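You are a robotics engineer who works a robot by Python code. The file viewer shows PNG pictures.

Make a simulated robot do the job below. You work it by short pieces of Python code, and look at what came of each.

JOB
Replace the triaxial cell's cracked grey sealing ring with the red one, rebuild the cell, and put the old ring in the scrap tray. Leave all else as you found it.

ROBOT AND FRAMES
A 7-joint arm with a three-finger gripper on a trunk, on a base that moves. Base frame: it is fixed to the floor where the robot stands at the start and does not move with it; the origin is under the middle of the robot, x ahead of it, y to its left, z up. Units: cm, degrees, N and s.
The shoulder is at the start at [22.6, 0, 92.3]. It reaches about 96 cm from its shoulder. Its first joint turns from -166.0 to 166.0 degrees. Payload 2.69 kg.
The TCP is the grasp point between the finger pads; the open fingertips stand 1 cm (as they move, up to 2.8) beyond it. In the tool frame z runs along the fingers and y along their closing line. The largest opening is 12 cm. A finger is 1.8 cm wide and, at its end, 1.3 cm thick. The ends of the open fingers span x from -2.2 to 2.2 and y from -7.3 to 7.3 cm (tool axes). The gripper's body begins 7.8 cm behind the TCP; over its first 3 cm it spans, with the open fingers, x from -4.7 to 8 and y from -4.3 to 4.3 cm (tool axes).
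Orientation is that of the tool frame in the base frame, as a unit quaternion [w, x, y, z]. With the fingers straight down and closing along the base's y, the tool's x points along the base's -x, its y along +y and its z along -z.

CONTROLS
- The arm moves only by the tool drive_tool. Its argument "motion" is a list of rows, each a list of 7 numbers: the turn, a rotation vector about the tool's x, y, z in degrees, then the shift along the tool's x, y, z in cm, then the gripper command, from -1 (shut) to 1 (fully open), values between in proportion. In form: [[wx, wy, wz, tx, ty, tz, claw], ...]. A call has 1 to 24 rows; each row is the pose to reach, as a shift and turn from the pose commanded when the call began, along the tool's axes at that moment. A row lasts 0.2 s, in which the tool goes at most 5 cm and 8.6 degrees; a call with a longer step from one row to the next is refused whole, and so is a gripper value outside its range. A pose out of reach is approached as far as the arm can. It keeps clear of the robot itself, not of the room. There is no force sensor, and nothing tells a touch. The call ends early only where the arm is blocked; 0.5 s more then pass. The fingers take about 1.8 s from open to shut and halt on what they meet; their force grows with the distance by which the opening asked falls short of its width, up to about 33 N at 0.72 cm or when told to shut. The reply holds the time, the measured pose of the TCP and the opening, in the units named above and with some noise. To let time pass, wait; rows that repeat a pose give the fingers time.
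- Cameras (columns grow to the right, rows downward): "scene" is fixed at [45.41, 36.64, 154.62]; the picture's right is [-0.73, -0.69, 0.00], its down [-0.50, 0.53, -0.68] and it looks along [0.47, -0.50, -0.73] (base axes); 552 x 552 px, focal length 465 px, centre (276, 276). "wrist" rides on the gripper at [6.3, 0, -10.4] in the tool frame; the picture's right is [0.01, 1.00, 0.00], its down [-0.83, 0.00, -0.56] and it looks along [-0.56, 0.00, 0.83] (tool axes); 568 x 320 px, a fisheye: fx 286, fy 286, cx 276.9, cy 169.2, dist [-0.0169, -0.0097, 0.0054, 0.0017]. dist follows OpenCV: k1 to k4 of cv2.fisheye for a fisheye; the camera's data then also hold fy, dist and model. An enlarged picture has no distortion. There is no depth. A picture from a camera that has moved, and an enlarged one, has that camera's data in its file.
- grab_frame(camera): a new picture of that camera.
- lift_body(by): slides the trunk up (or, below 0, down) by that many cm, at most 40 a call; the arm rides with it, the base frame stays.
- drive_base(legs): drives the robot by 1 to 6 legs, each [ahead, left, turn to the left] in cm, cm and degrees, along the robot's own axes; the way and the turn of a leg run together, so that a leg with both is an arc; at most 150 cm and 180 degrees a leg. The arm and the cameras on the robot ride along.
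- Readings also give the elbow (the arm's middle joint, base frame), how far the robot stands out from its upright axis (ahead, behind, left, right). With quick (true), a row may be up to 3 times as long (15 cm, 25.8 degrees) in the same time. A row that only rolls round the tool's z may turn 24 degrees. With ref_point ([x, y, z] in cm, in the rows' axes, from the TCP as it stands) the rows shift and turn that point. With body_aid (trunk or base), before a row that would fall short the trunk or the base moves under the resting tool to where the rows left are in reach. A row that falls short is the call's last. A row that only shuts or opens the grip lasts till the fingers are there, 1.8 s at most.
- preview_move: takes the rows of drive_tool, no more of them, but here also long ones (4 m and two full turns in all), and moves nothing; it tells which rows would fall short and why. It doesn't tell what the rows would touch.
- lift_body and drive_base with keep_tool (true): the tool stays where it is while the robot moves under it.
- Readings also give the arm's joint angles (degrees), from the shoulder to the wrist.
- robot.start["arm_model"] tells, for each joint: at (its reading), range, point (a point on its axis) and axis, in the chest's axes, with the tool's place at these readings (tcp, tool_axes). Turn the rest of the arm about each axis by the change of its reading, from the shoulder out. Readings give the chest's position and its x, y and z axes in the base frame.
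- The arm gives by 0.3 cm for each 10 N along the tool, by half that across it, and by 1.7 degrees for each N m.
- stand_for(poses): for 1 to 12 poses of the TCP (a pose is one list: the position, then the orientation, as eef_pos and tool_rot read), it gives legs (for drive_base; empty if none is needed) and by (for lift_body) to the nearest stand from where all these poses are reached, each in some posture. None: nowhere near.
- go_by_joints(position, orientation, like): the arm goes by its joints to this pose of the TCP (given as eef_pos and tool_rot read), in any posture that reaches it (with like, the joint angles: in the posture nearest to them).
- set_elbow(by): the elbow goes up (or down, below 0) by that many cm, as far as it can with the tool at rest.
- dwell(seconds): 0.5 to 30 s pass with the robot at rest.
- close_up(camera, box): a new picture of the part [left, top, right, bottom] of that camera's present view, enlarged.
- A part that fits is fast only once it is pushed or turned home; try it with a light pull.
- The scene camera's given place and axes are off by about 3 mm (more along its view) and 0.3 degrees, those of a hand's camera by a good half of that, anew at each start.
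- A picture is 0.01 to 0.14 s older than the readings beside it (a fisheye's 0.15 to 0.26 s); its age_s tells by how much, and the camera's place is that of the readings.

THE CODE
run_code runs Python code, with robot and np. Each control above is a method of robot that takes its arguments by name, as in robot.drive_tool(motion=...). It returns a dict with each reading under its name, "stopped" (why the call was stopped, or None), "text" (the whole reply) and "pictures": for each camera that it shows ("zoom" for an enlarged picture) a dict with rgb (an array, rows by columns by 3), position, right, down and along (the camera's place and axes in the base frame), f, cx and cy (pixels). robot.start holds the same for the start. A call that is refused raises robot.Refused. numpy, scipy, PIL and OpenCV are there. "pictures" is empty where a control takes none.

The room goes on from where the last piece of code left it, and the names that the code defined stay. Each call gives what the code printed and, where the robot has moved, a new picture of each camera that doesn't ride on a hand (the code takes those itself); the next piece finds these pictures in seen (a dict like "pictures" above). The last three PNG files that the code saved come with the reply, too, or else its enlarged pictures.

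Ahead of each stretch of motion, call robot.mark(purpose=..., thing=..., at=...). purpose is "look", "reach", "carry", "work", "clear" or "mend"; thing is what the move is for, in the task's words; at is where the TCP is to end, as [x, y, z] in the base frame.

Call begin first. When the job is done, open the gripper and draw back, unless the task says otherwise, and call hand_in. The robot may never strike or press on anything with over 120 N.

Request:
begin()

```text
The code runs in /workdir/runs/start0.
time_s: 0.0
eef_pos: [55.9, -6.06, 96.41]
tool_rot: [-0.001, 0.0, 1.0, 0.0]
finger_gap: 11.98
joint angles: [-49.9, 103.8, 52.2, 116.8, 57.8, 115.1, 101.0]
elbow: [46.92, 24.4, 103.16]
trunk travel left (down, up): [-50.0, 11.3]
robot x, y, heading: [0.24, 0.11, 0.2]
stands out: [60.6, 30.6, 31.7, 30.6]
chest position: [12.57, 0.05, 92.2]
chest axes: [[1.0, 0.0, 0.0], [0.0, 1.0, 0.0], [0.0, 0.0, 1.0]]
at 0 s; pictures: scene
```

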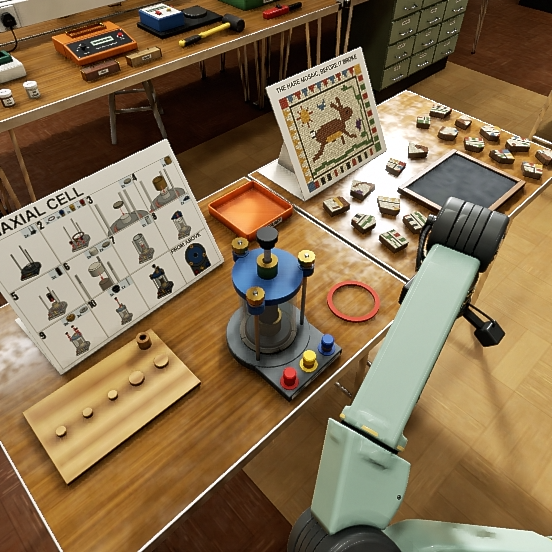

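```python
from PIL import Image
import json
print(robot.start.keys())
print(robot.start['arm_model'])
print({k:v for k,v in robot.start['pictures']['scene'].items() if k!='rgb'})
def sv(r,name,k='zoom'):
    Image.fromarray(r['pictures'][k]['rgb']).save(name)
r=robot.close_up(camera='scene',box=[0,130,240,370]); sv(r,'a.png'); print(r['text']); print(r['pictures']['zoom']['rgb'].shape)
r=robot.close_up(camera='scene',box=[200,210,400,410]); sv(r,'b.png')
r=robot.close_up(camera='scene',box=[10,300,210,500]); sv(r,'c.png')
```

```text
dict_keys(['stopped', 'text', 'time_s', 'eef_pos', 'tool_rot', 'finger_gap', 'joint angles', 'elbow', 'trunk travel left (down, up)', 'robot x, y, heading', 'stands out', 'chest position', 'chest axes', 'pictures', 'arm_model'])
{'at': [-49.95, 103.84, 52.16, 116.75, 57.82, 115.11, 101.02], 'range': [[-164.0, 164.0], [-66.0, 124.0], [-147.0, 147.0], [2.0, 147.0], [-164.0, 164.0], [-115.0, 115.0], [-172.0, 172.0]], 'point': [[10.0, 0.0, 10.0], [10.0, 0.0, 0.0], [16.75, 8.03, 2.58], [34.29, 24.57, 10.71], [39.08, 15.69, 17.3], [43.34, -6.07, 27.69], [43.34, -6.07, 20.69]], 'axis': [[0.0, 0.0, -1.0], [0.7654, -0.6435, 0.0], [0.6248, 0.7432, 0.2392], [0.5912, -0.2502, -0.7668], [0.1742, -0.8886, 0.4243], [0.9814, 0.192, -0.0006], [-0.0006, 0.0, -1.0]], 'slides': [False, False, False, False, False, False, False], 'tcp': [43.33, -6.07, 4.15], 'tool_axes': [[-1.0, -0.0008, 0.0006], [-0.0008, 1.0, 0.0], [-0.0006, 0.0, -1.0]]}
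{'position': array([ 45.41,  36.64, 154.62]), 'right': array([-0.7281, -0.6855,  0.    ]), 'down': array([-0.5019,  0.5331, -0.6811]), 'along': array([ 0.4669, -0.4959, -0.7322]), 'f': 464.8, 'cx': 276.0, 'cy': 276.0, 'age_s': 0.033}
2.30 times; it has an f, cx and cy of its own
(552, 552, 3)
at 0 s; pictures: a.png, b.png, c.png
```

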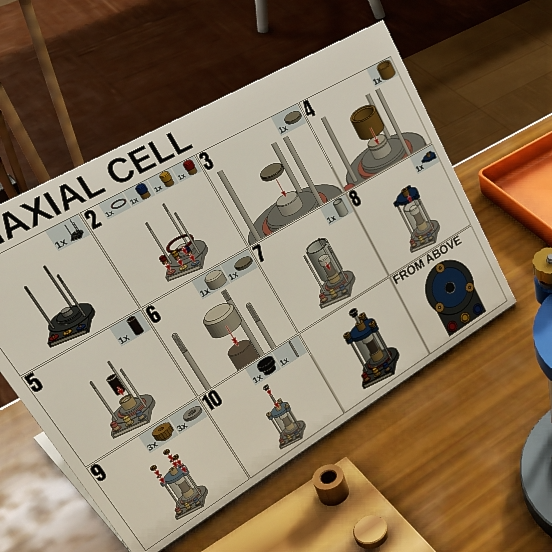

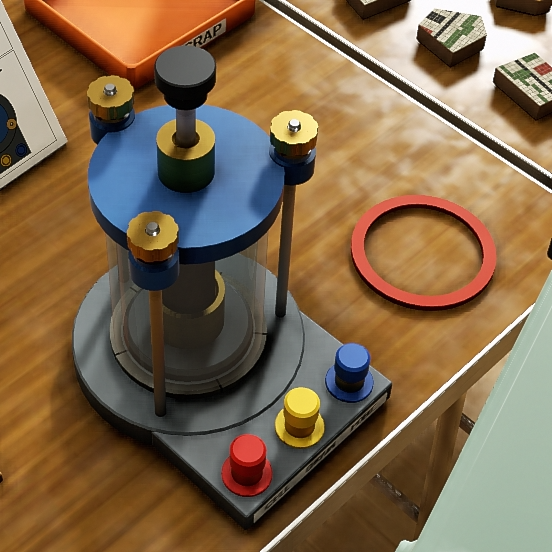

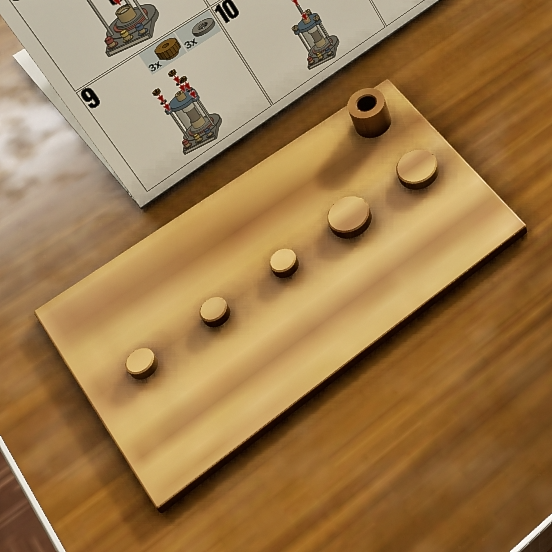

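```python
r=robot.close_up(camera='scene',box=[0,195,100,295]); sv(r,'a.png')
r=robot.close_up(camera='scene',box=[85,145,185,245]); sv(r,'b.png')
r=robot.close_up(camera='scene',box=[55,225,155,325]); sv(r,'c.png')
```

```text
at 0 s; pictures: a.png, b.png, c.png
```

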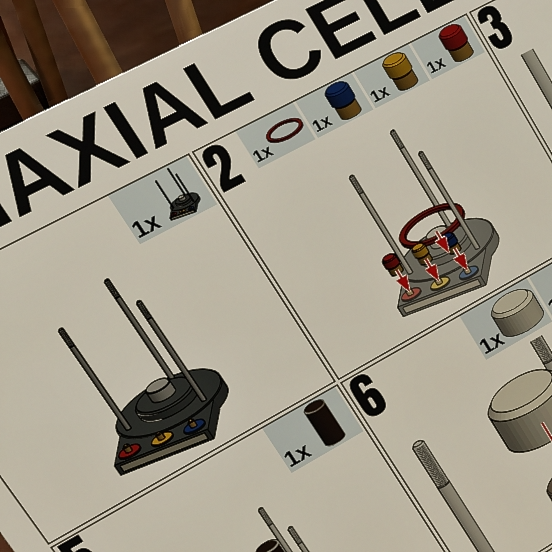

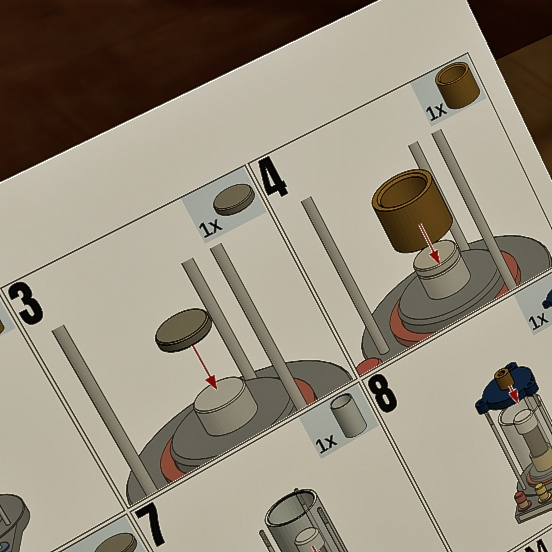

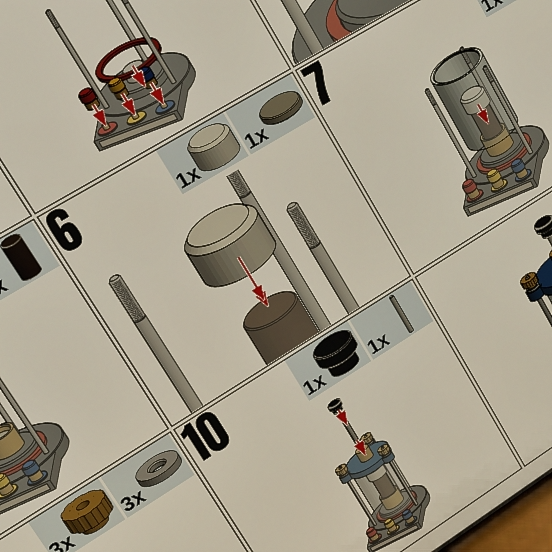

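```python
r=robot.close_up(camera='scene',box=[10,270,110,370]); sv(r,'a.png')
r=robot.close_up(camera='scene',box=[80,255,180,355]); sv(r,'b.png')
r=robot.close_up(camera='scene',box=[130,195,230,295]); sv(r,'c.png')
```

```text
at 0 s; pictures: a.png, b.png, c.png
```

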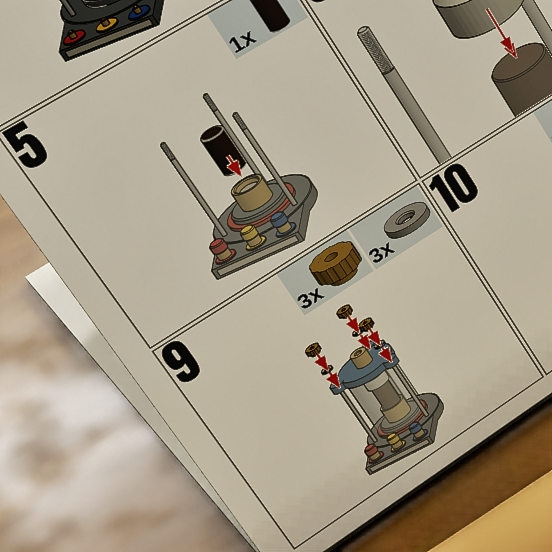

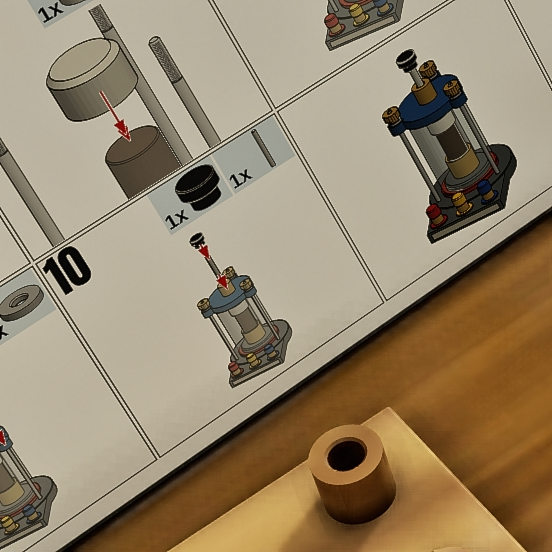

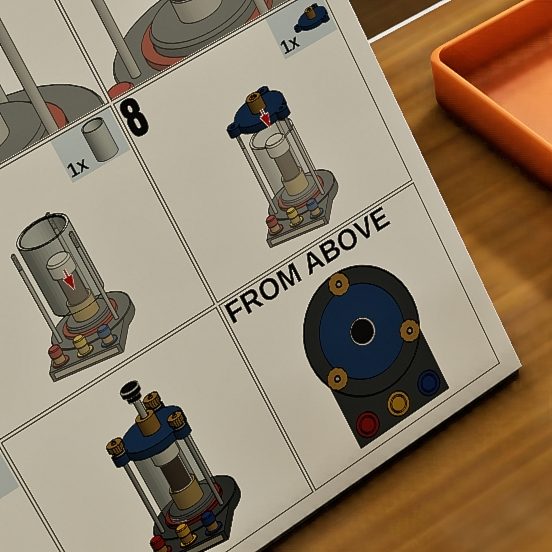

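```python
r=robot.close_up(camera='scene',box=[222,220,322,320]); sv(r,'a.png')
r=robot.close_up(camera='scene',box=[222,285,322,385]); sv(r,'b.png')
r=robot.grab_frame(camera='wrist'); sv(r,'c.png','wrist'); print({k:v for k,v in r['pictures']['wrist'].items() if k!='rgb'})
```

```text
{'position': array([ 49.52,  -6.24, 106.92]), 'right': array([-2.6e-03,  1.0e+00,  1.0e-04]), 'down': array([0.8315, 0.0021, 0.5555]), 'along': array([ 0.5555,  0.0015, -0.8315]), 'f': 286.0, 'cx': 276.9, 'cy': 169.2, 'fy': 286.0, 'dist': array([-0.0169, -0.0097,  0.0054,  0.0017]), 'model': 'fisheye', 'age_s': 0.206}
at 0 s; pictures: a.png, b.png, c.png
```

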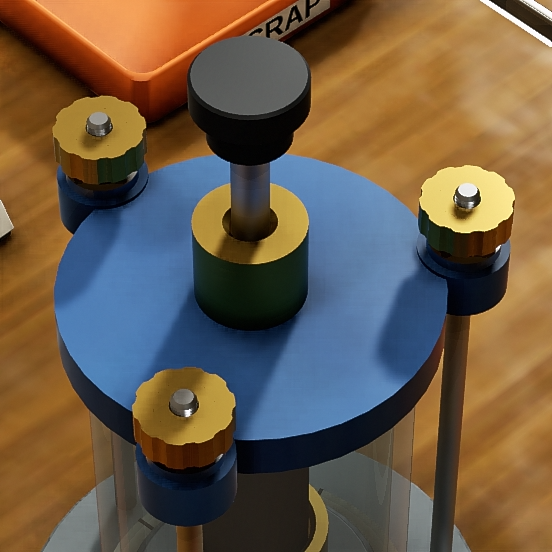

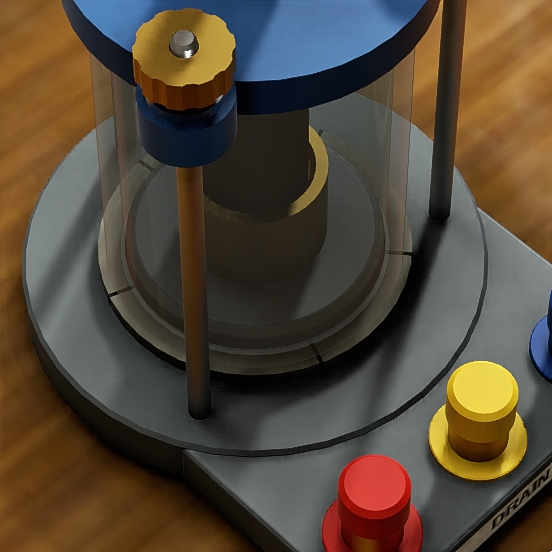

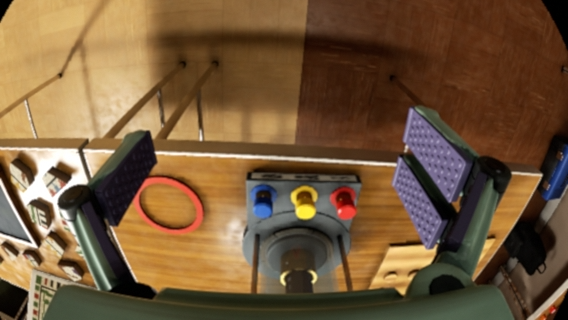

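```python
import cv2
from scipy.spatial.transform import Rotation as R
from scipy.optimize import least_squares
np.set_printoptions(precision=2,suppress=True,linewidth=150)
PIC={}
def keep(name,r,k='zoom',save=True):
    p=r['pictures'][k]; PIC[name]=p
    if save: Image.fromarray(p['rgb']).save(name+'.png')
    return p
def cu(name,cam,box,save=True):
    return keep(name,robot.close_up(camera=cam,box=list(box)),'zoom',save)
def ray(p,u,v):
    if isinstance(p,str): p=PIC[p]
    if p.get('model')=='fisheye':
        K=np.array([[p['f'],0,p['cx']],[0,p['fy'],p['cy']],[0,0,1.]])
        x,y=cv2.fisheye.undistortPoints(np.array([[[u,v]]],float),K,np.array(p['dist'],float))[0,0]
    else:
        x=(u-p['cx'])/p['f']; y=(v-p['cy'])/p.get('fy',p['f'])
    d=np.array(p['right'])*x+np.array(p['down'])*y+np.array(p['along'])
    return np.array(p['position'],float),d/np.linalg.norm(d)
def atz(p,u,v,z):
    o,d=ray(p,u,v); return o+d*(z-o[2])/d[2]
def proj(p,X):
    if isinstance(p,str): p=PIC[p]
    X=np.atleast_2d(np.array(X,float))-np.array(p['position'])
    c=np.stack([X@np.array(p['right']),X@np.array(p['down']),X@np.array(p['along'])],1)
    if p.get('model')=='fisheye':
        r=np.hypot(c[:,0],c[:,1]); th=np.arctan2(r,c[:,2]); k=p['dist']
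        td=th*(1+k[0]*th**2+k[1]*th**4+k[2]*th**6+k[3]*th**8)
        s=td/np.maximum(r,1e-9)
        return np.stack([p['cx']+p['f']*c[:,0]*s,p['cy']+p['fy']*c[:,1]*s],1)
    return np.stack([p['cx']+p['f']*c[:,0]/c[:,2],p['cy']+p.get('fy',p['f'])*c[:,1]/c[:,2]],1)
def tri(obs):
    A=np.zeros((3,3));b=np.zeros(3);rs=[ray(*o) for o in obs]
    for o,d in rs:
        M=np.eye(3)-np.outer(d,d);A+=M;b+=M@o
    X=np.linalg.solve(A,b)
    return X,[float(np.linalg.norm(np.cross(X-o,d))) for o,d in rs]
p=cu('w0a','wrist',[220,150,380,310]); print({k:v for k,v in p.items() if k!='rgb'},p['rgb'].shape)
p=cu('w0b','wrist',[115,150,225,260]); print({k:v for k,v in p.items() if k!='rgb'})
p=cu('s0v','scene',[265,315,355,405]); print({k:v for k,v in p.items() if k!='rgb'})
cu('s0top','scene',[222,220,322,320],False);cu('s0bot','scene',[222,285,322,385],False);cu('s0cell','scene',[200,210,400,410],False);cu('s0board','scene',[10,300,210,500],False)
PIC['s0']=robot.start['pictures']['scene']; PIC['w0']=r['pictures']['wrist']
```

```text
{'position': array([ 49.52,  -6.24, 106.92]), 'right': array([-0.,  1.,  0.]), 'down': array([0.83, 0.  , 0.56]), 'along': array([ 0.56,  0.  , -0.83]), 'f': 886.7, 'cx': 197.0, 'cy': 62.5, 'age_s': 0.206} (568, 568, 3)
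{'position': array([ 49.52,  -6.24, 106.92]), 'right': array([-0.,  1.,  0.]), 'down': array([0.83, 0.  , 0.56]), 'along': array([ 0.56,  0.  , -0.83]), 'f': 1169.4, 'cx': 782.9, 'cy': 109.0, 'age_s': 0.206}
{'position': array([ 45.41,  36.64, 154.62]), 'right': array([-0.73, -0.69,  0.  ]), 'down': array([-0.5 ,  0.53, -0.68]), 'along': array([ 0.47, -0.5 , -0.73]), 'f': 2851.1, 'cx': 67.5, 'cy': -239.2, 'age_s': 0.033}
at 0 s; pictures: w0a.png, w0b.png, s0v.png
```

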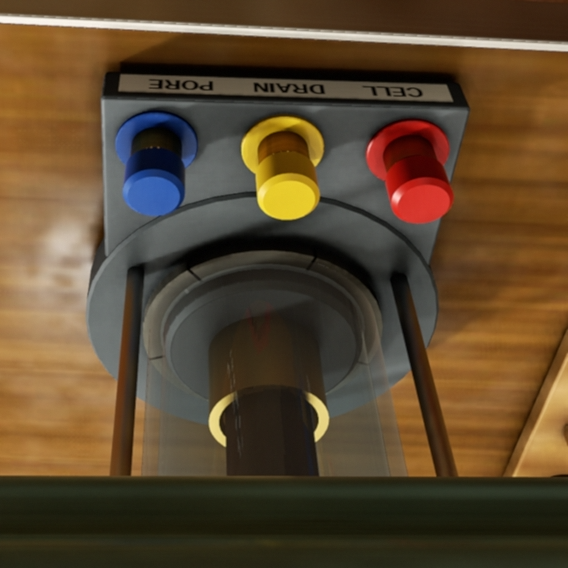

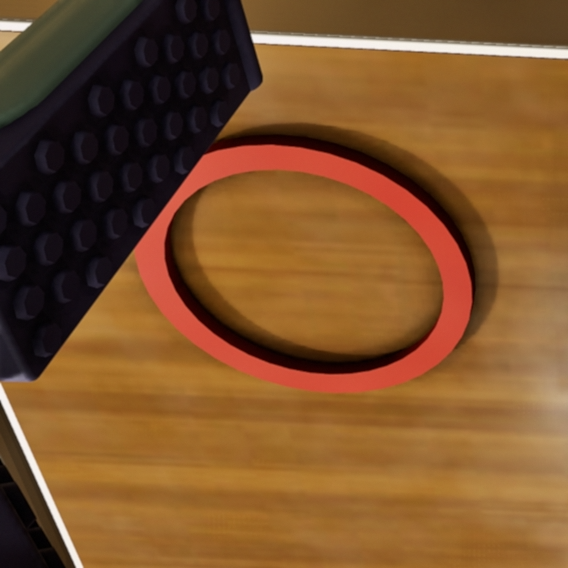

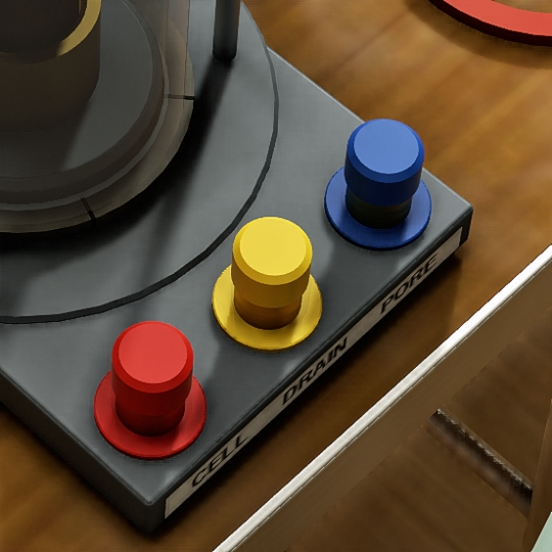

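```python
for n,a,b in [('blue',(154,193),(385,147)),('yel',(288,196),(272,246)),('red',(421,201),(152,351)),
              ('cornerPore',(102,97),(472,207)),('cornerCell',(467,107),(150,502)),('cornerPoreBot',(107,73),(462,254)),('cornerCellbot',(455,77),(150,535)),('rodR',(136,272),(225,52))]:
    print(n,*tri([('w0a',*a),('s0v',*b)]))
print('rodL',*tri([('w0a',399,277),('s0bot',200,413)]))
print('crack',*tri([('w0a',312,262),('s0bot',318,354)]))
print('crack',*tri([('w0a',193,273),('s0bot',400,254)]))
cu('s0ring','scene',[310,255,400,345])
cu('s0tray','scene',[195,160,305,270])
cu('w0c','wrist',[360,210,470,320])
```

```text
blue [73.76 -8.06 80.48] [0.2908136893858471, 0.29081368938585184]
yel [73.83 -2.72 80.63] [0.34319883938086326, 0.3431988393808554]
red [73.95  2.58 80.8 ] [0.35116006087445234, 0.35116006087446766]
cornerPore [ 71.57 -10.31  76.96] [0.2793404904357889, 0.27934049043577913]
cornerCell [71.79  4.88 77.5 ] [0.38409569442009894, 0.3840956944200866]
cornerPoreBot [ 71.62 -10.16  74.76] [0.04358332445766078, 0.043583324457664246]
cornerCellbot [71.72  4.85 75.46] [0.41674178209746743, 0.41674178209749924]
rodR [81.3  -9.19 77.58] [0.2301650057649491, 0.23016500576495713]
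rodL [81.49  3.27 77.76] [0.2803267209614362, 0.2803267209614608]
crack [79.89 -1.04 78.35] [0.2921467519957727, 0.29214675199579654]
crack [80.89 -6.49 78.03] [0.23734282006840537, 0.23734282006840107]
at 0 s; pictures: s0ring.png, s0tray.png, w0c.png
```

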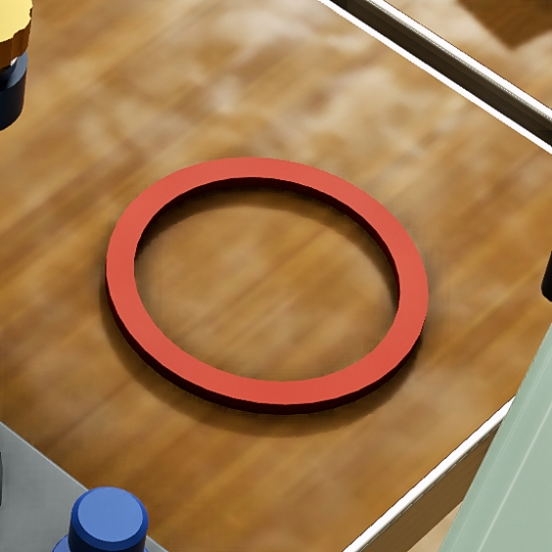

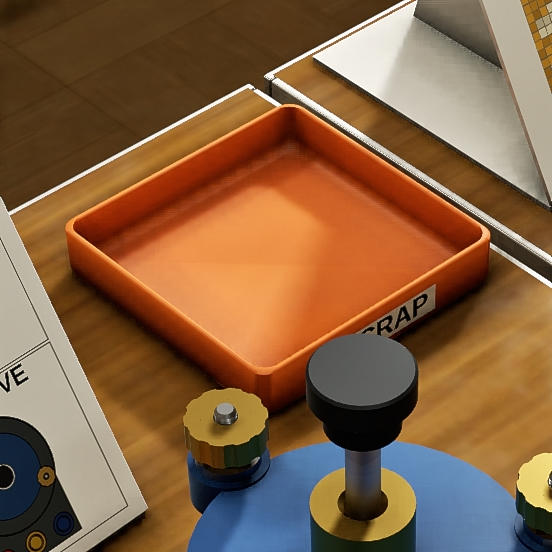

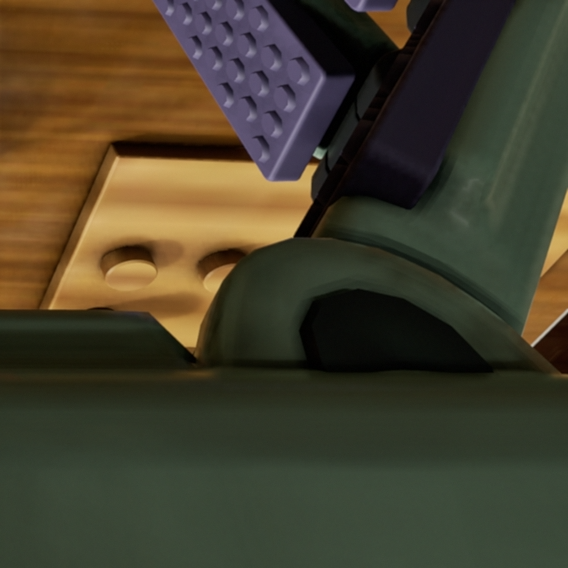

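```python
def onvert(p,u,v,xy):
    o,d=ray(p,u,v); dd=d[:2]; t=((np.array(xy)-o[:2])@dd)/(dd@dd); X=o+t*d
    return X, np.linalg.norm(X[:2]-xy)
# scene-only, base top 77.5
zb=77.5
rR=atz('s0bot',440,214,zb); rL=atz('s0bot',200,412,zb); print(rR,rL,np.linalg.norm(rR-rL))
print('rodR top',onvert('s0top',467,192,rR[:2]),'nut top',onvert('s0top',467,198,rR[:2]))
print('rodL top',onvert('s0top',183,398,rL[:2]),'nut top',onvert('s0top',184,405,rL[:2]))
for z in [94,95,96,97]:
    a=atz('s0top',467,198,z);b=atz('s0top',184,405,z);c=atz('s0top',99,126,z)
    print(z,a,b,c,np.linalg.norm(a-b),np.linalg.norm(a-c),np.linalg.norm(c-b),(a+b+c)/3)
ctr=(a+b+c)/3
print('ring',atz('s0ring',268,282,75.6),atz('s0ring',106,265,75.6),atz('s0ring',429,297,75.6),atz('s0ring',134,265,75.6),atz('s0ring',399,293,75.6))
for u,v in [(141,361),(214,309),(283,261),(349,214),(417,167),(367,101)]:
    print('peg',atz('s0board',u,v,77.5))
for u,v in [(36,312),(160,507),(526,227),(388,80)]:
    print('board',atz('s0board',u,v,76.2))
for u,v in [(67,227),(288,103),(491,233),(262,375)]:
    print('tray',atz('s0tray',u,v,77.7))
for u,v in [(60,374),(222,262),(0,305),(166,139)]:
    print('card',atz('s0',u,v,75))
```

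```text
[81.47 -9.41 77.5 ] [81.9   2.92 77.5 ] 12.335434834156292
rodR top (array([81.43, -9.44, 97.47]), np.float64(0.04931202568011046)) nut top (array([81.42, -9.45, 97.21]), np.float64(0.06214075240888344))
rodL top (array([81.86,  2.87, 97.49]), np.float64(0.058885164529467564)) nut top (array([81.85,  2.86, 97.17]), np.float64(0.07802752859901212))
94 [ 83.43 -12.02  94.  ] [83.86  1.   94.  ] [95.   -5.99 94.  ] 13.025871528309018 13.048750567638459 13.152811249271517 [87.43 -5.67 94.  ]
95 [ 82.8  -11.22  95.  ] [83.22  1.58 95.  ] [94.18 -5.29 95.  ] 12.81099406990736 12.833495691893852 12.935839767099436 [86.73 -4.97 95.  ]
96 [ 82.17 -10.42  96.  ] [82.59  2.17 96.  ] [93.36 -4.59 96.  ] 12.596116611505696 12.618240816149223 12.718868284927359 [86.04 -4.28 96.  ]
97 [81.55 -9.61 97.  ] [81.95  2.76 97.  ] [92.55 -3.88 97.  ] 12.381239153104032 12.402985940404603 12.501896802755262 [85.35 -3.58 97.  ]
ring [ 78.12 -23.16  75.6 ] [ 82.88 -19.78  75.6 ] [ 73.49 -26.56  75.6 ] [ 82.14 -20.48  75.6 ] [ 74.38 -25.97  75.6 ]
peg [96.59 36.52 77.5 ]
peg [96.36 31.5  77.5 ]
peg [96.06 26.52 77.5 ]
peg [95.82 21.44 77.5 ]
peg [95.47 15.96 77.5 ]
peg [102.7   15.01  77.5 ]
board [105.52  39.52  76.2 ]
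board [88.42 40.35 76.2 ]
board [86.95 13.43 76.2 ]
board [104.11  12.41  76.2 ]
tray [124.87 -21.77  77.7 ]
tray [124.23 -37.46  77.7 ]
tray [108.34 -36.65  77.7 ]
tray [109.14 -20.7   77.7 ]
card [109.    30.74  75.  ]
card [108.8  -11.73  75.  ]
card [134.61  30.93  75.  ]
card [163.34 -36.89  75.  ]
at 0 s; pictures: none, as the robot has not moved
```

```python
ax=np.array([85.25,-3.45])
for n,uv in [('knob top',(250,80)),('boss top',(250,223)),('boss bottom ctr',(250,287)),('lid top ctr',(251,296))]:
    print(n,onvert('s0top',*uv,ax))
def wid(p,a,b,z): return np.linalg.norm(atz(p,*a,z)-atz(p,*b,z))
print('knob d',wid('s0top',(188,80),(311,80),103.5),'boss d',wid('s0top',(191,223),(309,223),97.8),'lid d',wid('s0top',(55,296),(447,296),94.8),'nut d',wid('s0top',(132,405),(236,405),97.2), 'rod d',wid('s0top',(230,190),(271,190),99))
print('old ring d',wid('s0bot',(97,245),(412,245),78.1))
qd=[0,0,1,0]
poses=[[85.2,-3.4,113]+qd,[92.5,-3.9,97]+qd,[85.2,-3.4,79]+qd,[78.1,-23.2,76.5]+qd,[116,-29,79]+qd,[96.6,36.5,80]+qd,[102.7,15,88]+qd,[102.7,15,98]+qd]
print(robot.stand_for(poses=poses))
```

```text
knob top (array([ 85.17,  -3.52, 103.8 ]), np.float64(0.10621763342350064))
boss top (array([85.23, -3.47, 97.83]), np.float64(0.02413269991878795))
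boss bottom ctr (array([85.26, -3.44, 94.92]), np.float64(0.015759002203836664))
lid top ctr (array([85.24, -3.46, 94.5 ]), np.float64(0.010599934157687655))
knob d 3.649837106974462 boss d 3.6836381304466075 lid d 12.540709318200522 nut d 3.071687610746528 rod d 1.2685418012148593
old ring d 11.591129836204074
{'stopped': None, 'text': 'legs: [[37.5, 7.5, 0.0]]\nby: 10.0', 'legs': [[37.5, 7.5, 0.0]], 'by': 10.0, 'pictures': {}}
at 0 s; pictures: scene
```

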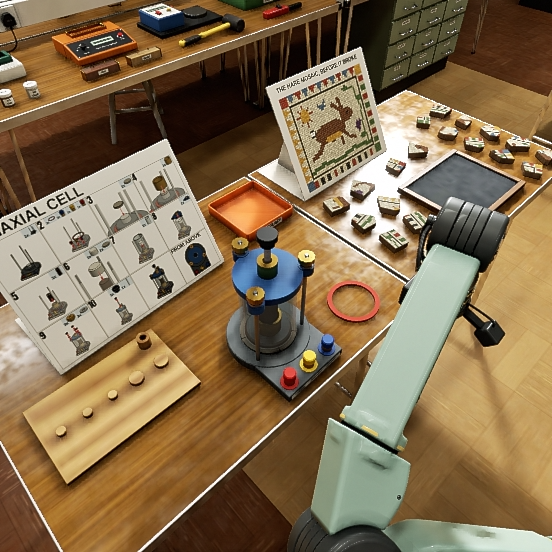

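```python
AM=robot.start['arm_model']
Q0=np.array(AM['at']);PT=np.array(AM['point']);AX=np.array(AM['axis']);AX/=np.linalg.norm(AX,axis=1)[:,None];RG=np.array(AM['range'])
def fk(q,chest,yaw=0):
    Rm=np.eye(3);t=np.zeros(3);pts=[]
    for i in range(7):
        pts.append(Rm@PT[i]+t)
        Ri=R.from_rotvec(AX[i]*np.radians(q[i]-Q0[i])).as_matrix()
        t=t+Rm@(PT[i]-Ri@PT[i]);Rm=Rm@Ri
    Y=R.from_euler('z',yaw,degrees=True).as_matrix()
    return Y@(Rm@np.array(AM['tcp'])+t)+chest, Y@Rm@np.array(AM['tool_axes']).T, [Y@p+chest for p in pts]
def Rdown(yaw=0,tilt=0):
    # yaw about base z; tilt>0: fingers lean toward tool -x (away from the camera side)
    return R.from_euler('z',yaw,degrees=True).as_matrix()@np.diag([-1.,1,-1])@R.from_euler('y',-tilt,degrees=True).as_matrix()
def ik(P,Rm,chest,q0,yaw=0):
    def f(q):
        p,M,_=fk(q,chest,yaw)
        return np.r_[p-P,R.from_matrix(M@Rm.T).as_rotvec()*30,0.002*(q-q0)]
    s=least_squares(f,np.clip(q0,RG[:,0]+.1,RG[:,1]-.1),bounds=(RG[:,0],RG[:,1]))
    return s.x,np.linalg.norm(s.fun[:6])
for bx,by in [(24,0),(28,0),(28,-6),(32,-4)]:
    ch=np.array([12.57+bx,by,103.4]);print('stand',bx,by)
    for P in poses+[[85.2,-3.4,103]+qd]:
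        q,e=ik(np.array(P[:3]),Rdown(),ch,Q0)
        print('  ',P[:3],q.round(0),round(e,2),fk(q,ch)[2][3].round(0))
```

```text
stand 24 0
   [85.2, -3.4, 113] [-53. 114.  56. 102.  57. 115. 116.] 0.0 [ 68.  24. 120.]
   [92.5, -3.9, 97] [-48.  96.  69. 106.  78. 109. 119.] 0.0 [ 73.  24. 108.]
   [85.2, -3.4, 79] [-58.  84.  88. 126.  94.  95. 112.] 0.0 [ 68.  29. 100.]
   [78.1, -23.2, 76.5] [-27.  81.  91. 125.  98.  94.  82.] 0.0 [80. 13. 98.]
   [116, -29, 79] [ 17.  89.  87.  11.  93.  87. 152.] 2.28 [ 80. -14. 103.]
   [96.6, 36.5, 80] [-75.  92.  92.  79.  90.  88. 172.] 2.5 [ 60.  34. 104.]
   [102.7, 15, 88] [-56.  92.  80.  83.  89. 100. 153.] 0.0 [ 70.  28. 105.]
   [102.7, 15, 98] [-53.  99.  73.  77.  85. 108. 155.] 0.0 [ 70.  26. 110.]
   [85.2, -3.4, 103] [-51.  99.  59. 114.  68. 114. 110.] 0.0 [ 71.  26. 111.]
stand 28 0
   [85.2, -3.4, 113] [-56. 113.  52. 108.  53. 115. 111.] 0.0 [ 71.  25. 119.]
   [92.5, -3.9, 97] [-51.  95.  67. 113.  76. 109. 114.] 0.0 [ 76.  26. 108.]
   [85.2, -3.4, 79] [-61.  84.  89. 134.  94.  95. 108.] 0.0 [ 71.  30. 100.]
   [78.1, -23.2, 76.5] [-26.  81.  92. 131.  98.  95.  75.] 0.0 [84. 12. 97.]
   [116, -29, 79] [ 10.  89.  87.  28.  93.  90. 142.] 0.01 [ 85. -10. 103.]
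   [96.6, 36.5, 80] [-81.  91.  91.  86.  90.  88. 172.] 1.79 [ 60.  35. 104.]
   [102.7, 15, 88] [-62.  91.  79.  93.  89. 101. 149.] 0.0 [ 71.  30. 104.]
   [102.7, 15, 98] [-59.  97.  70.  87.  84. 110. 150.] 0.0 [ 72.  29. 109.]
   [85.2, -3.4, 103] [-54.  98.  56. 121.  64. 114. 105.] 0.0 [ 74.  27. 110.]
stand 28 -6
   [85.2, -3.4, 113] [-66. 113.  52. 108.  53. 115. 121.] 0.0 [ 66.  22. 119.]
   [92.5, -3.9, 97] [-58.  93.  65. 114.  77. 111. 121.] 0.0 [ 72.  23. 107.]
   [85.2, -3.4, 79] [-71.  84.  89. 134.  94.  95. 118.] 0.0 [ 65.  27. 100.]
   [78.1, -23.2, 76.5] [-37.  81.  93. 138.  98.  95.  80.] 0.0 [81. 13. 97.]
   [116, -29, 79] [ -3.  88.  87.  44.  94.  91. 139.] 0.0 [ 87.  -8. 102.]
   [96.6, 36.5, 80] [-82.  94.  95.  83.  90.  84. 172.] 5.1 [ 59.  29. 106.]
   [102.7, 15, 88] [-65.  91.  79.  88.  89. 101. 157.] 0.0 [ 69.  25. 105.]
   [102.7, 15, 98] [-63.  98.  71.  82.  85. 109. 159.] 0.0 [ 70.  24. 109.]
   [85.2, -3.4, 103] [-63.  97.  55. 121.  64. 115. 114.] 0.0 [ 69.  24. 110.]
stand 32 -4
   [85.2, -3.4, 113] [-66. 112.  47. 114.  48. 115. 113.] 0.0 [ 70.  25. 119.]
   [92.5, -3.9, 97] [-59.  92.  63. 121.  73. 111. 114.] 0.0 [ 76.  25. 106.]
   [85.2, -3.4, 79] [-72.  84.  90. 141.  94.  95. 111.] 0.0 [ 69.  29. 100.]
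   [78.1, -23.2, 76.5] [-32.  80.  93. 141.  99.  96.  71.] 0.0 [86. 12. 97.]
   [116, -29, 79] [ -7.  87.  87.  58.  94.  91. 129.] 0.0 [ 91.  -3. 102.]
   [96.6, 36.5, 80] [-87.  93.  93.  90.  90.  86. 172.] 3.55 [ 60.  32. 105.]
   [102.7, 15, 88] [-70.  90.  78.  98.  89. 102. 152.] 0.0 [ 70.  29. 104.]
   [102.7, 15, 98] [-67.  95.  68.  93.  83. 111. 152.] 0.0 [ 72.  28. 108.]
   [85.2, -3.4, 103] [-63.  97.  52. 127.  59. 115. 106.] 0.0 [ 73.  26. 110.]
at 0 s; pictures: none, as the robot has not moved
```

```python
ST={}
def upd(r):
    ST.update({k:v for k,v in r.items() if k not in('pictures',)})
    return r
def show(r=None):
    r=r or ST
    print('t',r['time_s'],'pos',r['eef_pos'],'rot',r['tool_rot'],'gap',r['finger_gap'],'q',r['joint angles'],'elbow',r['elbow'],'chest',r['chest position'],'stopped',r['stopped'])
def gw(name,save=True):
    return keep(name,robot.grab_frame(camera='wrist'),'wrist',save)
robot.mark(purpose='reach',thing='piston knob',at=[82,-12,107.5])
r=upd(robot.lift_body(by=11.0)); show()
gw('w1',False); cu('w1z','wrist',[220,170,380,320],False)
r=upd(robot.drive_base(legs=[[26,-5,0]])); print(r['text'])
gw('w2')
```

```text
t 2.0 pos [55.92, -6.13, 107.36] rot [-0.002, 0.0, 1.0, 0.0] gap 11.98 q [-50.0, 104.0, 52.1, 116.6, 57.7, 115.2, 101.1] elbow [46.78, 24.72, 114.13] chest [12.61, -0.02, 103.23] stopped None
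time_s: 4.0
eef_pos: [81.56, -11.43, 107.38]
tool_rot: [0.001, 0.002, 1.0, 0.0]
finger_gap: 11.98
joint angles: [-49.9, 104.0, 52.1, 116.5, 57.7, 115.2, 101.1]
elbow: [72.78, 19.3, 113.98]
trunk travel left (down, up): [-60.8, 0.5]
robot x, y, heading: [26.18, -5.28, -0.3]
stands out: [60.6, 30.6, 31.7, 30.6]
chest position: [38.31, -5.17, 103.06]
chest axes: [[1.0, -0.0041, 0.0001], [0.0041, 1.0, 0.0], [-0.0001, 0.0, 1.0]]
at 4 s; pictures: scene, w2.png
```

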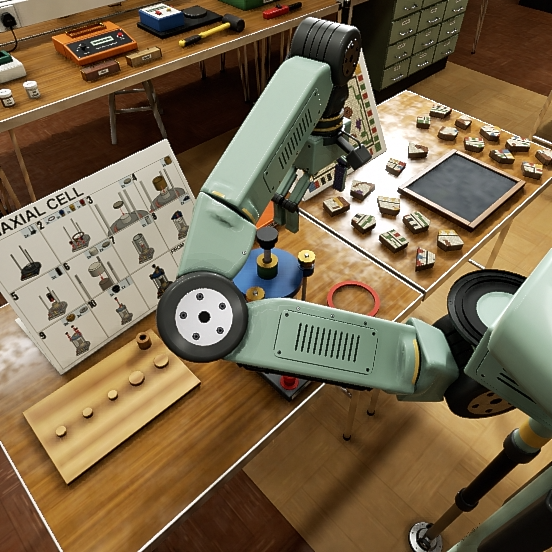

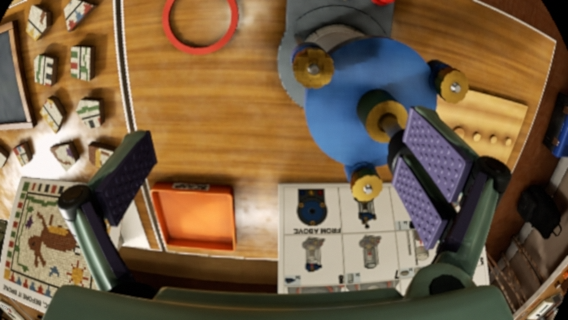

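```python
p=cu('w2a','wrist',[275,25,365,115]); print({k:v for k,v in p.items() if k!='rgb'})
cu('w2b','wrist',[325,140,415,230])
cu('w2c','wrist',[405,40,495,130])
```

```text
{'position': array([ 75.25, -11.38, 117.87]), 'right': array([-0.,  1., -0.]), 'down': array([0.83, 0.  , 0.55]), 'along': array([ 0.55,  0.  , -0.83]), 'f': 1471.8, 'cx': 29.4, 'cy': 850.1, 'age_s': 0.216}
at 4 s; pictures: w2a.png, w2b.png, w2c.png
```

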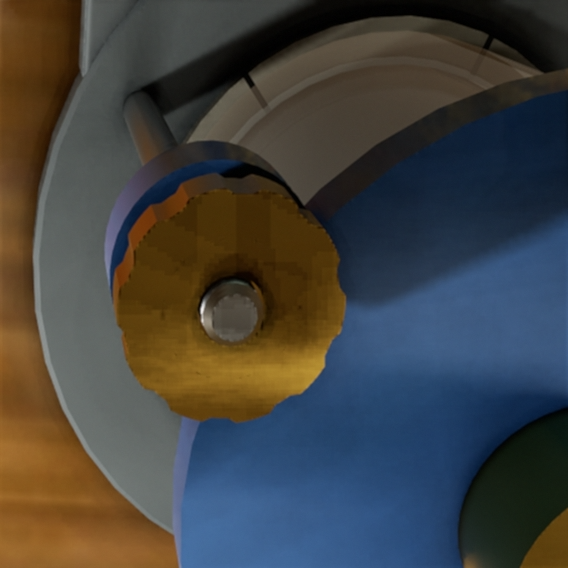

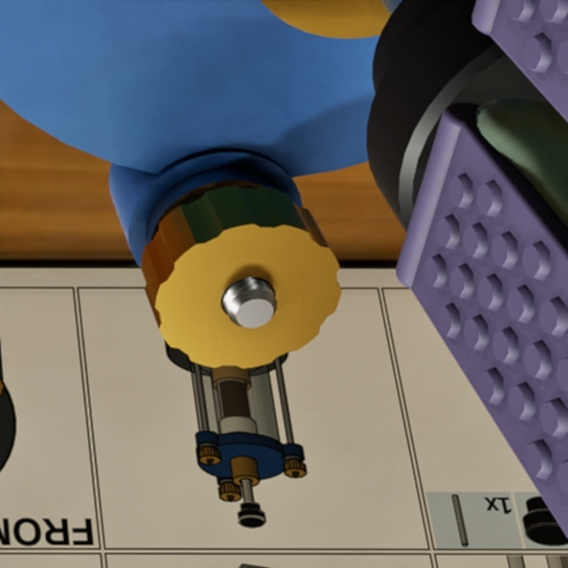

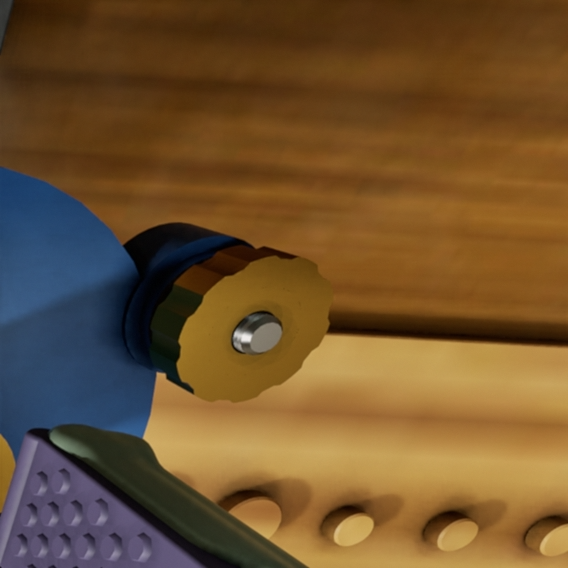

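```python
cu('s2g','scene',[245,105,385,245])
Image.fromarray(PIC['w1z']['rgb']).save('w1z.png')
cu('w2d','wrist',[150,0,260,110])
```

```text
at 4 s; pictures: s2g.png, w1z.png, w2d.png
```

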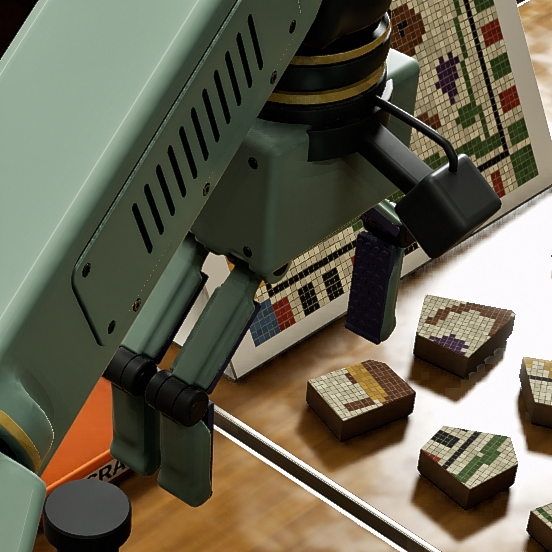

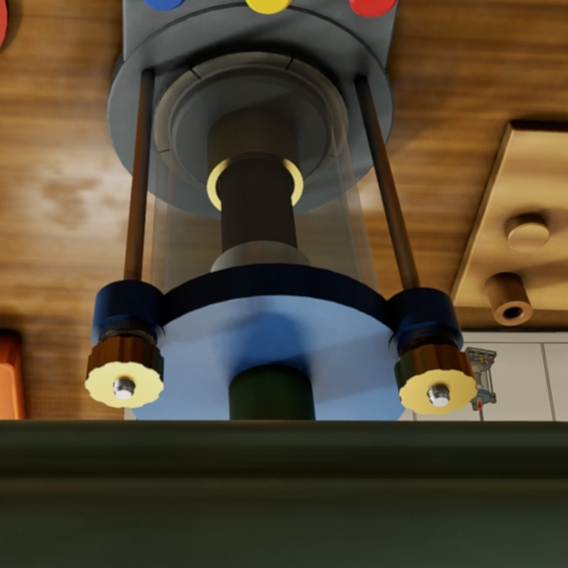

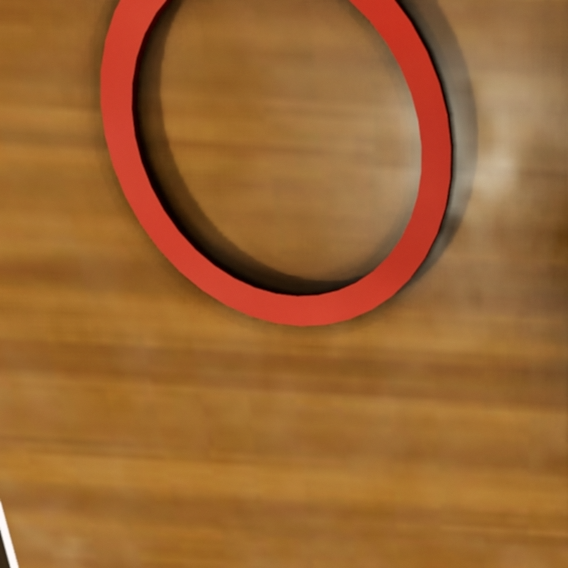

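```python
print('R',tri([('w1z',123,389),('w2a',234,318),('s0top',467,192)]),tri([('w1z',123,389),('w2a',234,318)]))
print('L',tri([('w1z',441,400),('w2c',264,336),('s0top',183,398)]),tri([('w1z',441,400),('w2c',264,336)]))
print('F',tri([('w2b',254,312),('s0top',98,119)]))
print('rodR foot',tri([('w0a',136,272),('w1z',148,73),('w2a',141,107)]))
np.set_printoptions(precision=4)
for i in range(5):
    r=robot.grab_frame(camera='wrist');p=r['pictures']['wrist'];print(p['position'],p['along'],p['right'],r.get('eef_pos'),r.keys())
np.set_printoptions(precision=2)
print(r['text'])
```

```text
R (array([80.43, -8.75, 98.19]), [0.18490217773430842, 0.3271612538382832, 0.46851386549455337]) (array([80.07, -8.77, 98.23]), [0.03114948207108626, 0.031149482071085813])
L (array([80.8 ,  3.42, 98.29]), [0.11568545372986129, 0.3675682236467595, 0.46208115603555927]) (array([80.42,  3.27, 98.37]), [0.038347778079874745, 0.03834777807988339])
F (array([91.18, -2.97, 98.35]), [0.40955103846745317, 0.40955103846745633])
rodR foot (array([80.01, -8.81, 78.64]), [0.14825027575712232, 0.08261959742865582, 0.08710451908924598])
[ 75.25 -11.38 117.87] [ 0.5549  0.0001 -0.8319] [-0.0012  1.     -0.0007] None dict_keys(['stopped', 'text', 'taken', 'pictures'])
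[ 75.25 -11.38 117.87] [ 0.5549  0.0001 -0.8319] [-0.0012  1.     -0.0007] None dict_keys(['stopped', 'text', 'taken', 'pictures'])
[ 75.25 -11.38 117.87] [ 0.5549  0.0001 -0.8319] [-0.0012  1.     -0.0007] None dict_keys(['stopped', 'text', 'taken', 'pictures'])
[ 75.25 -11.38 117.87] [ 0.5549  0.0001 -0.8319] [-0.0012  1.     -0.0007] None dict_keys(['stopped', 'text', 'taken', 'pictures'])
[ 75.25 -11.38 117.87] [ 0.5549  0.0001 -0.8319] [-0.0012  1.     -0.0007] None dict_keys(['stopped', 'text', 'taken', 'pictures'])
taken
at 4 s; pictures: none, as the robot has not moved
```

```python
cu('w2e','wrist',[440,85,535,180])
cu('w2f','wrist',[145,170,240,265])
cu('w2g','wrist',[265,175,355,265])
```

```text
at 4 s; pictures: w2e.png, w2f.png, w2g.png
```

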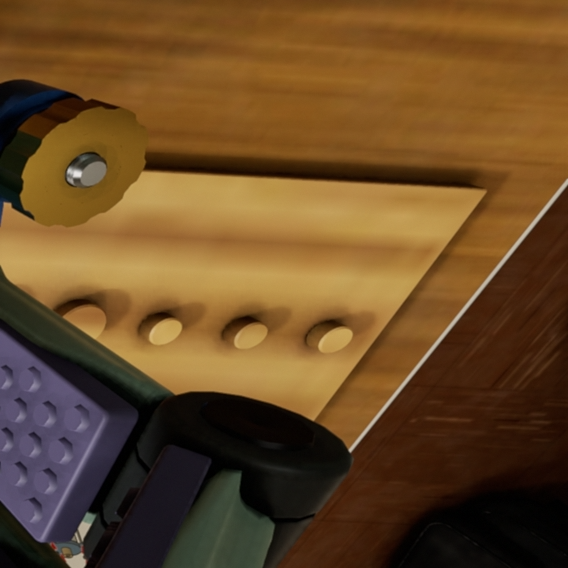

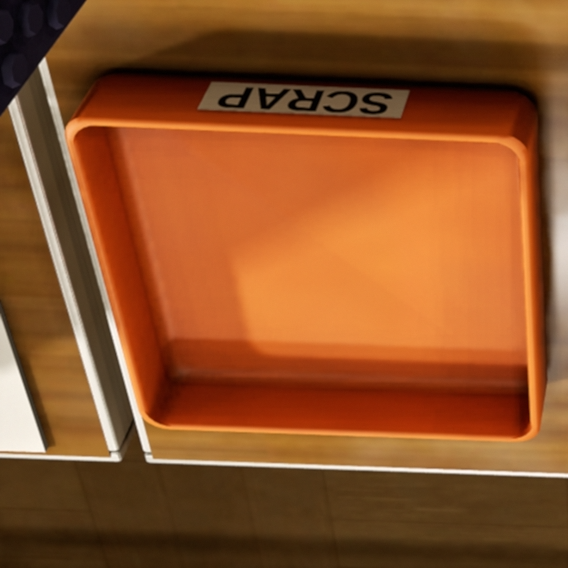

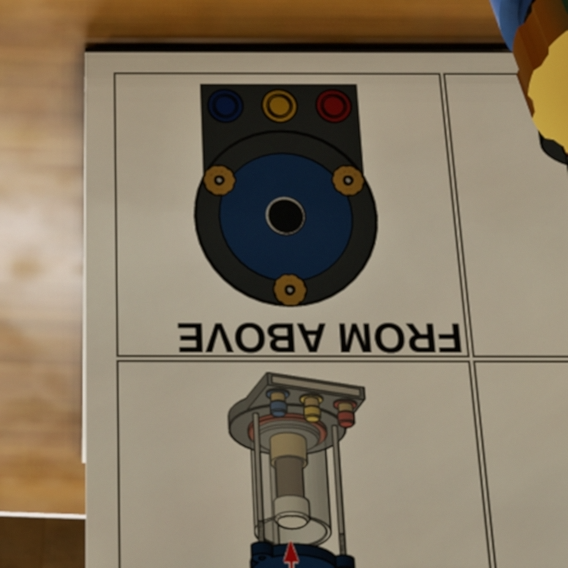

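```python
cu('s0card','scene',[130,195,230,295],False)
OBS=[]
def ob(pt,*L):
    for i in range(0,len(L),3): OBS.append((pt,L[i],L[i+1],L[i+2]))
ob('tipR','w1z',123,389,'w2a',234,318,'s0top',467,191)
ob('tipL','w1z',441,400,'w2c',264,336,'s0top',183,397)
ob('tipF','w2b',254,312,'s0top',98,119)
ob('blue','w0a',154,193,'s0v',385,147);ob('yel','w0a',288,196,'s0v',272,246);ob('red','w0a',421,201,'s0v',152,351)
ob('cPore','w0a',102,97,'s0v',472,207);ob('cCell','w0a',467,107,'s0v',150,502)
ob('crackA','w0a',316,257,'s0bot',323,362,'w2a',490,37,'w1z',293,57)
ob('crackB','w0a',188,269,'s0bot',411,254,'w2a',247,79,'w1z',190,67)
ob('peg1','w2e',335,339,'s0board',141,361);ob('peg2','w2e',250,335,'s0board',214,309);ob('peg3','w2e',165,331,'s0board',283,261)
ob('peg5','w1z',528,236,'s0board',417,167);ob('sock','w1z',513,313,'s0board',367,101)
ob('bdNL','w2e',486,189,'s0board',160,507);ob('bdNR','w1z',512,129,'s0board',526,227)
ob('lab1','w2f',409,90,'s0tray',None,None) if False else None
ob('labP_top','w2f',197,110,'s0tray',435,285);ob('labP_bot','w2f',212,82,'s0tray',435,308)
ob('cardFA','w2g',114,73,'s0card',499,364);ob('cardFB','w2g',117,357,'s0card',414,184)
ob('cardNut','w2g',289,290,'s0card',339,285);ob('cardY','w2g',279,105,'s0card',399,404)
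def camM(p): 
    M=np.array([p['right'],p['down'],p['along']],float).T
    u,s,vt=np.linalg.svd(M);return u@vt
def adj(p,d):
    M=camM(p);q=dict(p);M2=M@R.from_rotvec(np.radians(d[3:])).as_matrix()
    q['position']=np.array(p['position'])+M@d[:3];q['right'],q['down'],q['along']=M2.T;return q
CAL={'s':np.zeros(6),'w':np.zeros(6)};POSE={};PTS={}
def posekey(n): return tuple(np.round(PIC[n]['position'],2))
def C(n):
    p=PIC[n]
    if n[0]=='s': return adj(p,CAL['s'])
    return adj(p,CAL['w']+POSE.get(posekey(n),np.zeros(6)))
def bundle(extra=None,verbose=True):
    names=sorted({o[0] for o in OBS});keys=sorted({posekey(o[1]) for o in OBS if o[1][0]=='w'})
    X0=[PTS[n] if n in PTS else tri([(o[1],o[2],o[3]) for o in OBS if o[0]==n])[0] for n in names]
    x0=np.r_[CAL['s'],CAL['w'],np.zeros(6*len(keys)),np.ravel(X0)]
    def un(x):
        return x[:6],x[6:12],dict(zip(keys,x[12:12+6*len(keys)].reshape(-1,6))),dict(zip(names,x[12+6*len(keys):].reshape(-1,3)))
    def f(x):
        s,w,po,P=un(x);res=[];cache={}
        for n,pn,u,v in OBS:
            if pn not in cache: cache[pn]=adj(PIC[pn],s if pn[0]=='s' else w+po[posekey(pn)])
            p=cache[pn];res+=list((proj(p,P[n])[0]-[u,v])/(1.5 if p['f']>400 else .6))
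        res+=list(s/[.3,.3,.5,.3,.3,.3])+list(w/[.17,.17,.25,.17,.17,.17])
        for k in keys: res+=list(po[k]/[.05,.05,.05,.12,.12,.12])
        if extra: res+=list(extra(P))
        return np.array(res)
    sol=least_squares(f,x0,loss='soft_l1')
    s,w,po,P=un(sol.x);CAL['s']=s;CAL['w']=w;POSE.update(po);PTS.update(P)
    if verbose:
        print('scene',s,'wrist',w)
        for k in keys: print(k,po[k])
        rr=sol.fun[:2*len(OBS)].reshape(-1,2)
        for n in names: print(n,P[n],[round(float(np.hypot(*rr[i])),1) for i,o in enumerate(OBS) if o[0]==n])
def extra(P):
    a,b,c=P['tipR'],P['tipL'],P['tipF'];n=np.linalg.norm
    return [(a[2]-b[2])/.03,(a[2]-c[2])/.03,(n(a-b)-n(a-c))/.03,(n(a-b)-n(b-c))/.03,(P['blue'][2]-P['red'][2])/.03,(P['blue'][2]-P['yel'][2])/.03,(P['peg1'][2]-P['peg3'][2])/.03,(P['peg1'][2]-P['peg2'][2])/.03,(P['bdNL'][2]-P['bdNR'][2])/.04,(P['crackA'][2]-P['crackB'][2])/.03,(P['cPore'][2]-P['cCell'][2])/.04]
bundle(extra)
print(np.linalg.norm(PTS['tipR']-PTS['tipL']),(PTS['tipR']+PTS['tipL']+PTS['tipF'])/3)
```

```text
scene [ 0.25  0.19 -0.07 -0.23  0.22 -0.3 ] wrist [ 0.01  0.09  0.04  0.04 -0.03 -0.04]
(np.float64(49.52), np.float64(-6.24), np.float64(106.92)) [ 0.02  0.01 -0.   -0.03  0.1  -0.01]
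(np.float64(49.66), np.float64(-6.19), np.float64(117.91)) [ 0.   -0.01  0.01  0.04 -0.02 -0.04]
(np.float64(75.25), np.float64(-11.38), np.float64(117.87)) [-0.02  0.01 -0.01  0.01 -0.09  0.02]
bdNL [87.02 40.21 76.77] [0.2, 0.1]
bdNR [85.68 13.54 76.76] [0.5, 0.6]
blue [72.78 -7.78 81.34] [0.3, 0.3]
cCell [71.06  4.84 78.04] [0.1, 0.0]
cPore [70.57 -9.92 78.04] [0.5, 0.4]
cardFA [106.54 -10.29  76.99] [0.2, 0.2]
cardFB [110.81 -10.28  84.56] [0.4, 0.6]
cardNut [109.9   -5.3   82.85] [0.0, 0.0]
cardY [107.01  -5.31  77.96] [0.3, 0.4]
crackA [78.57 -0.8  79.02] [0.6, 0.4, 0.2, 0.9]
crackB [79.42 -6.39 79.01] [1.3, 0.4, 0.8, 0.7]
labP_bot [105.99 -30.77  76.74] [0.2, 0.2]
labP_top [106.16 -30.89  78.11] [0.1, 0.2]
peg1 [95.28 36.43 77.69] [0.1, 0.1]
peg2 [95.05 31.45 77.69] [0.2, 0.3]
peg3 [94.79 26.5  77.69] [0.1, 0.1]
peg5 [94.2  16.04 77.75] [0.0, 0.0]
red [73.16  2.58 81.34] [0.2, 0.2]
sock [99.94 15.67 79.53] [0.7, 0.8]
tipF [90.88 -3.07 98.18] [0.1, 0.1]
tipL [80.57  3.34 98.18] [1.6, 0.8, 0.2]
tipR [80.18 -8.79 98.17] [0.6, 0.2, 0.2]
yel [72.95 -2.6  81.34] [0.7, 0.5]
12.128901556804069 [83.88 -2.84 98.18]
at 4 s; pictures: 045_zoom.png
```

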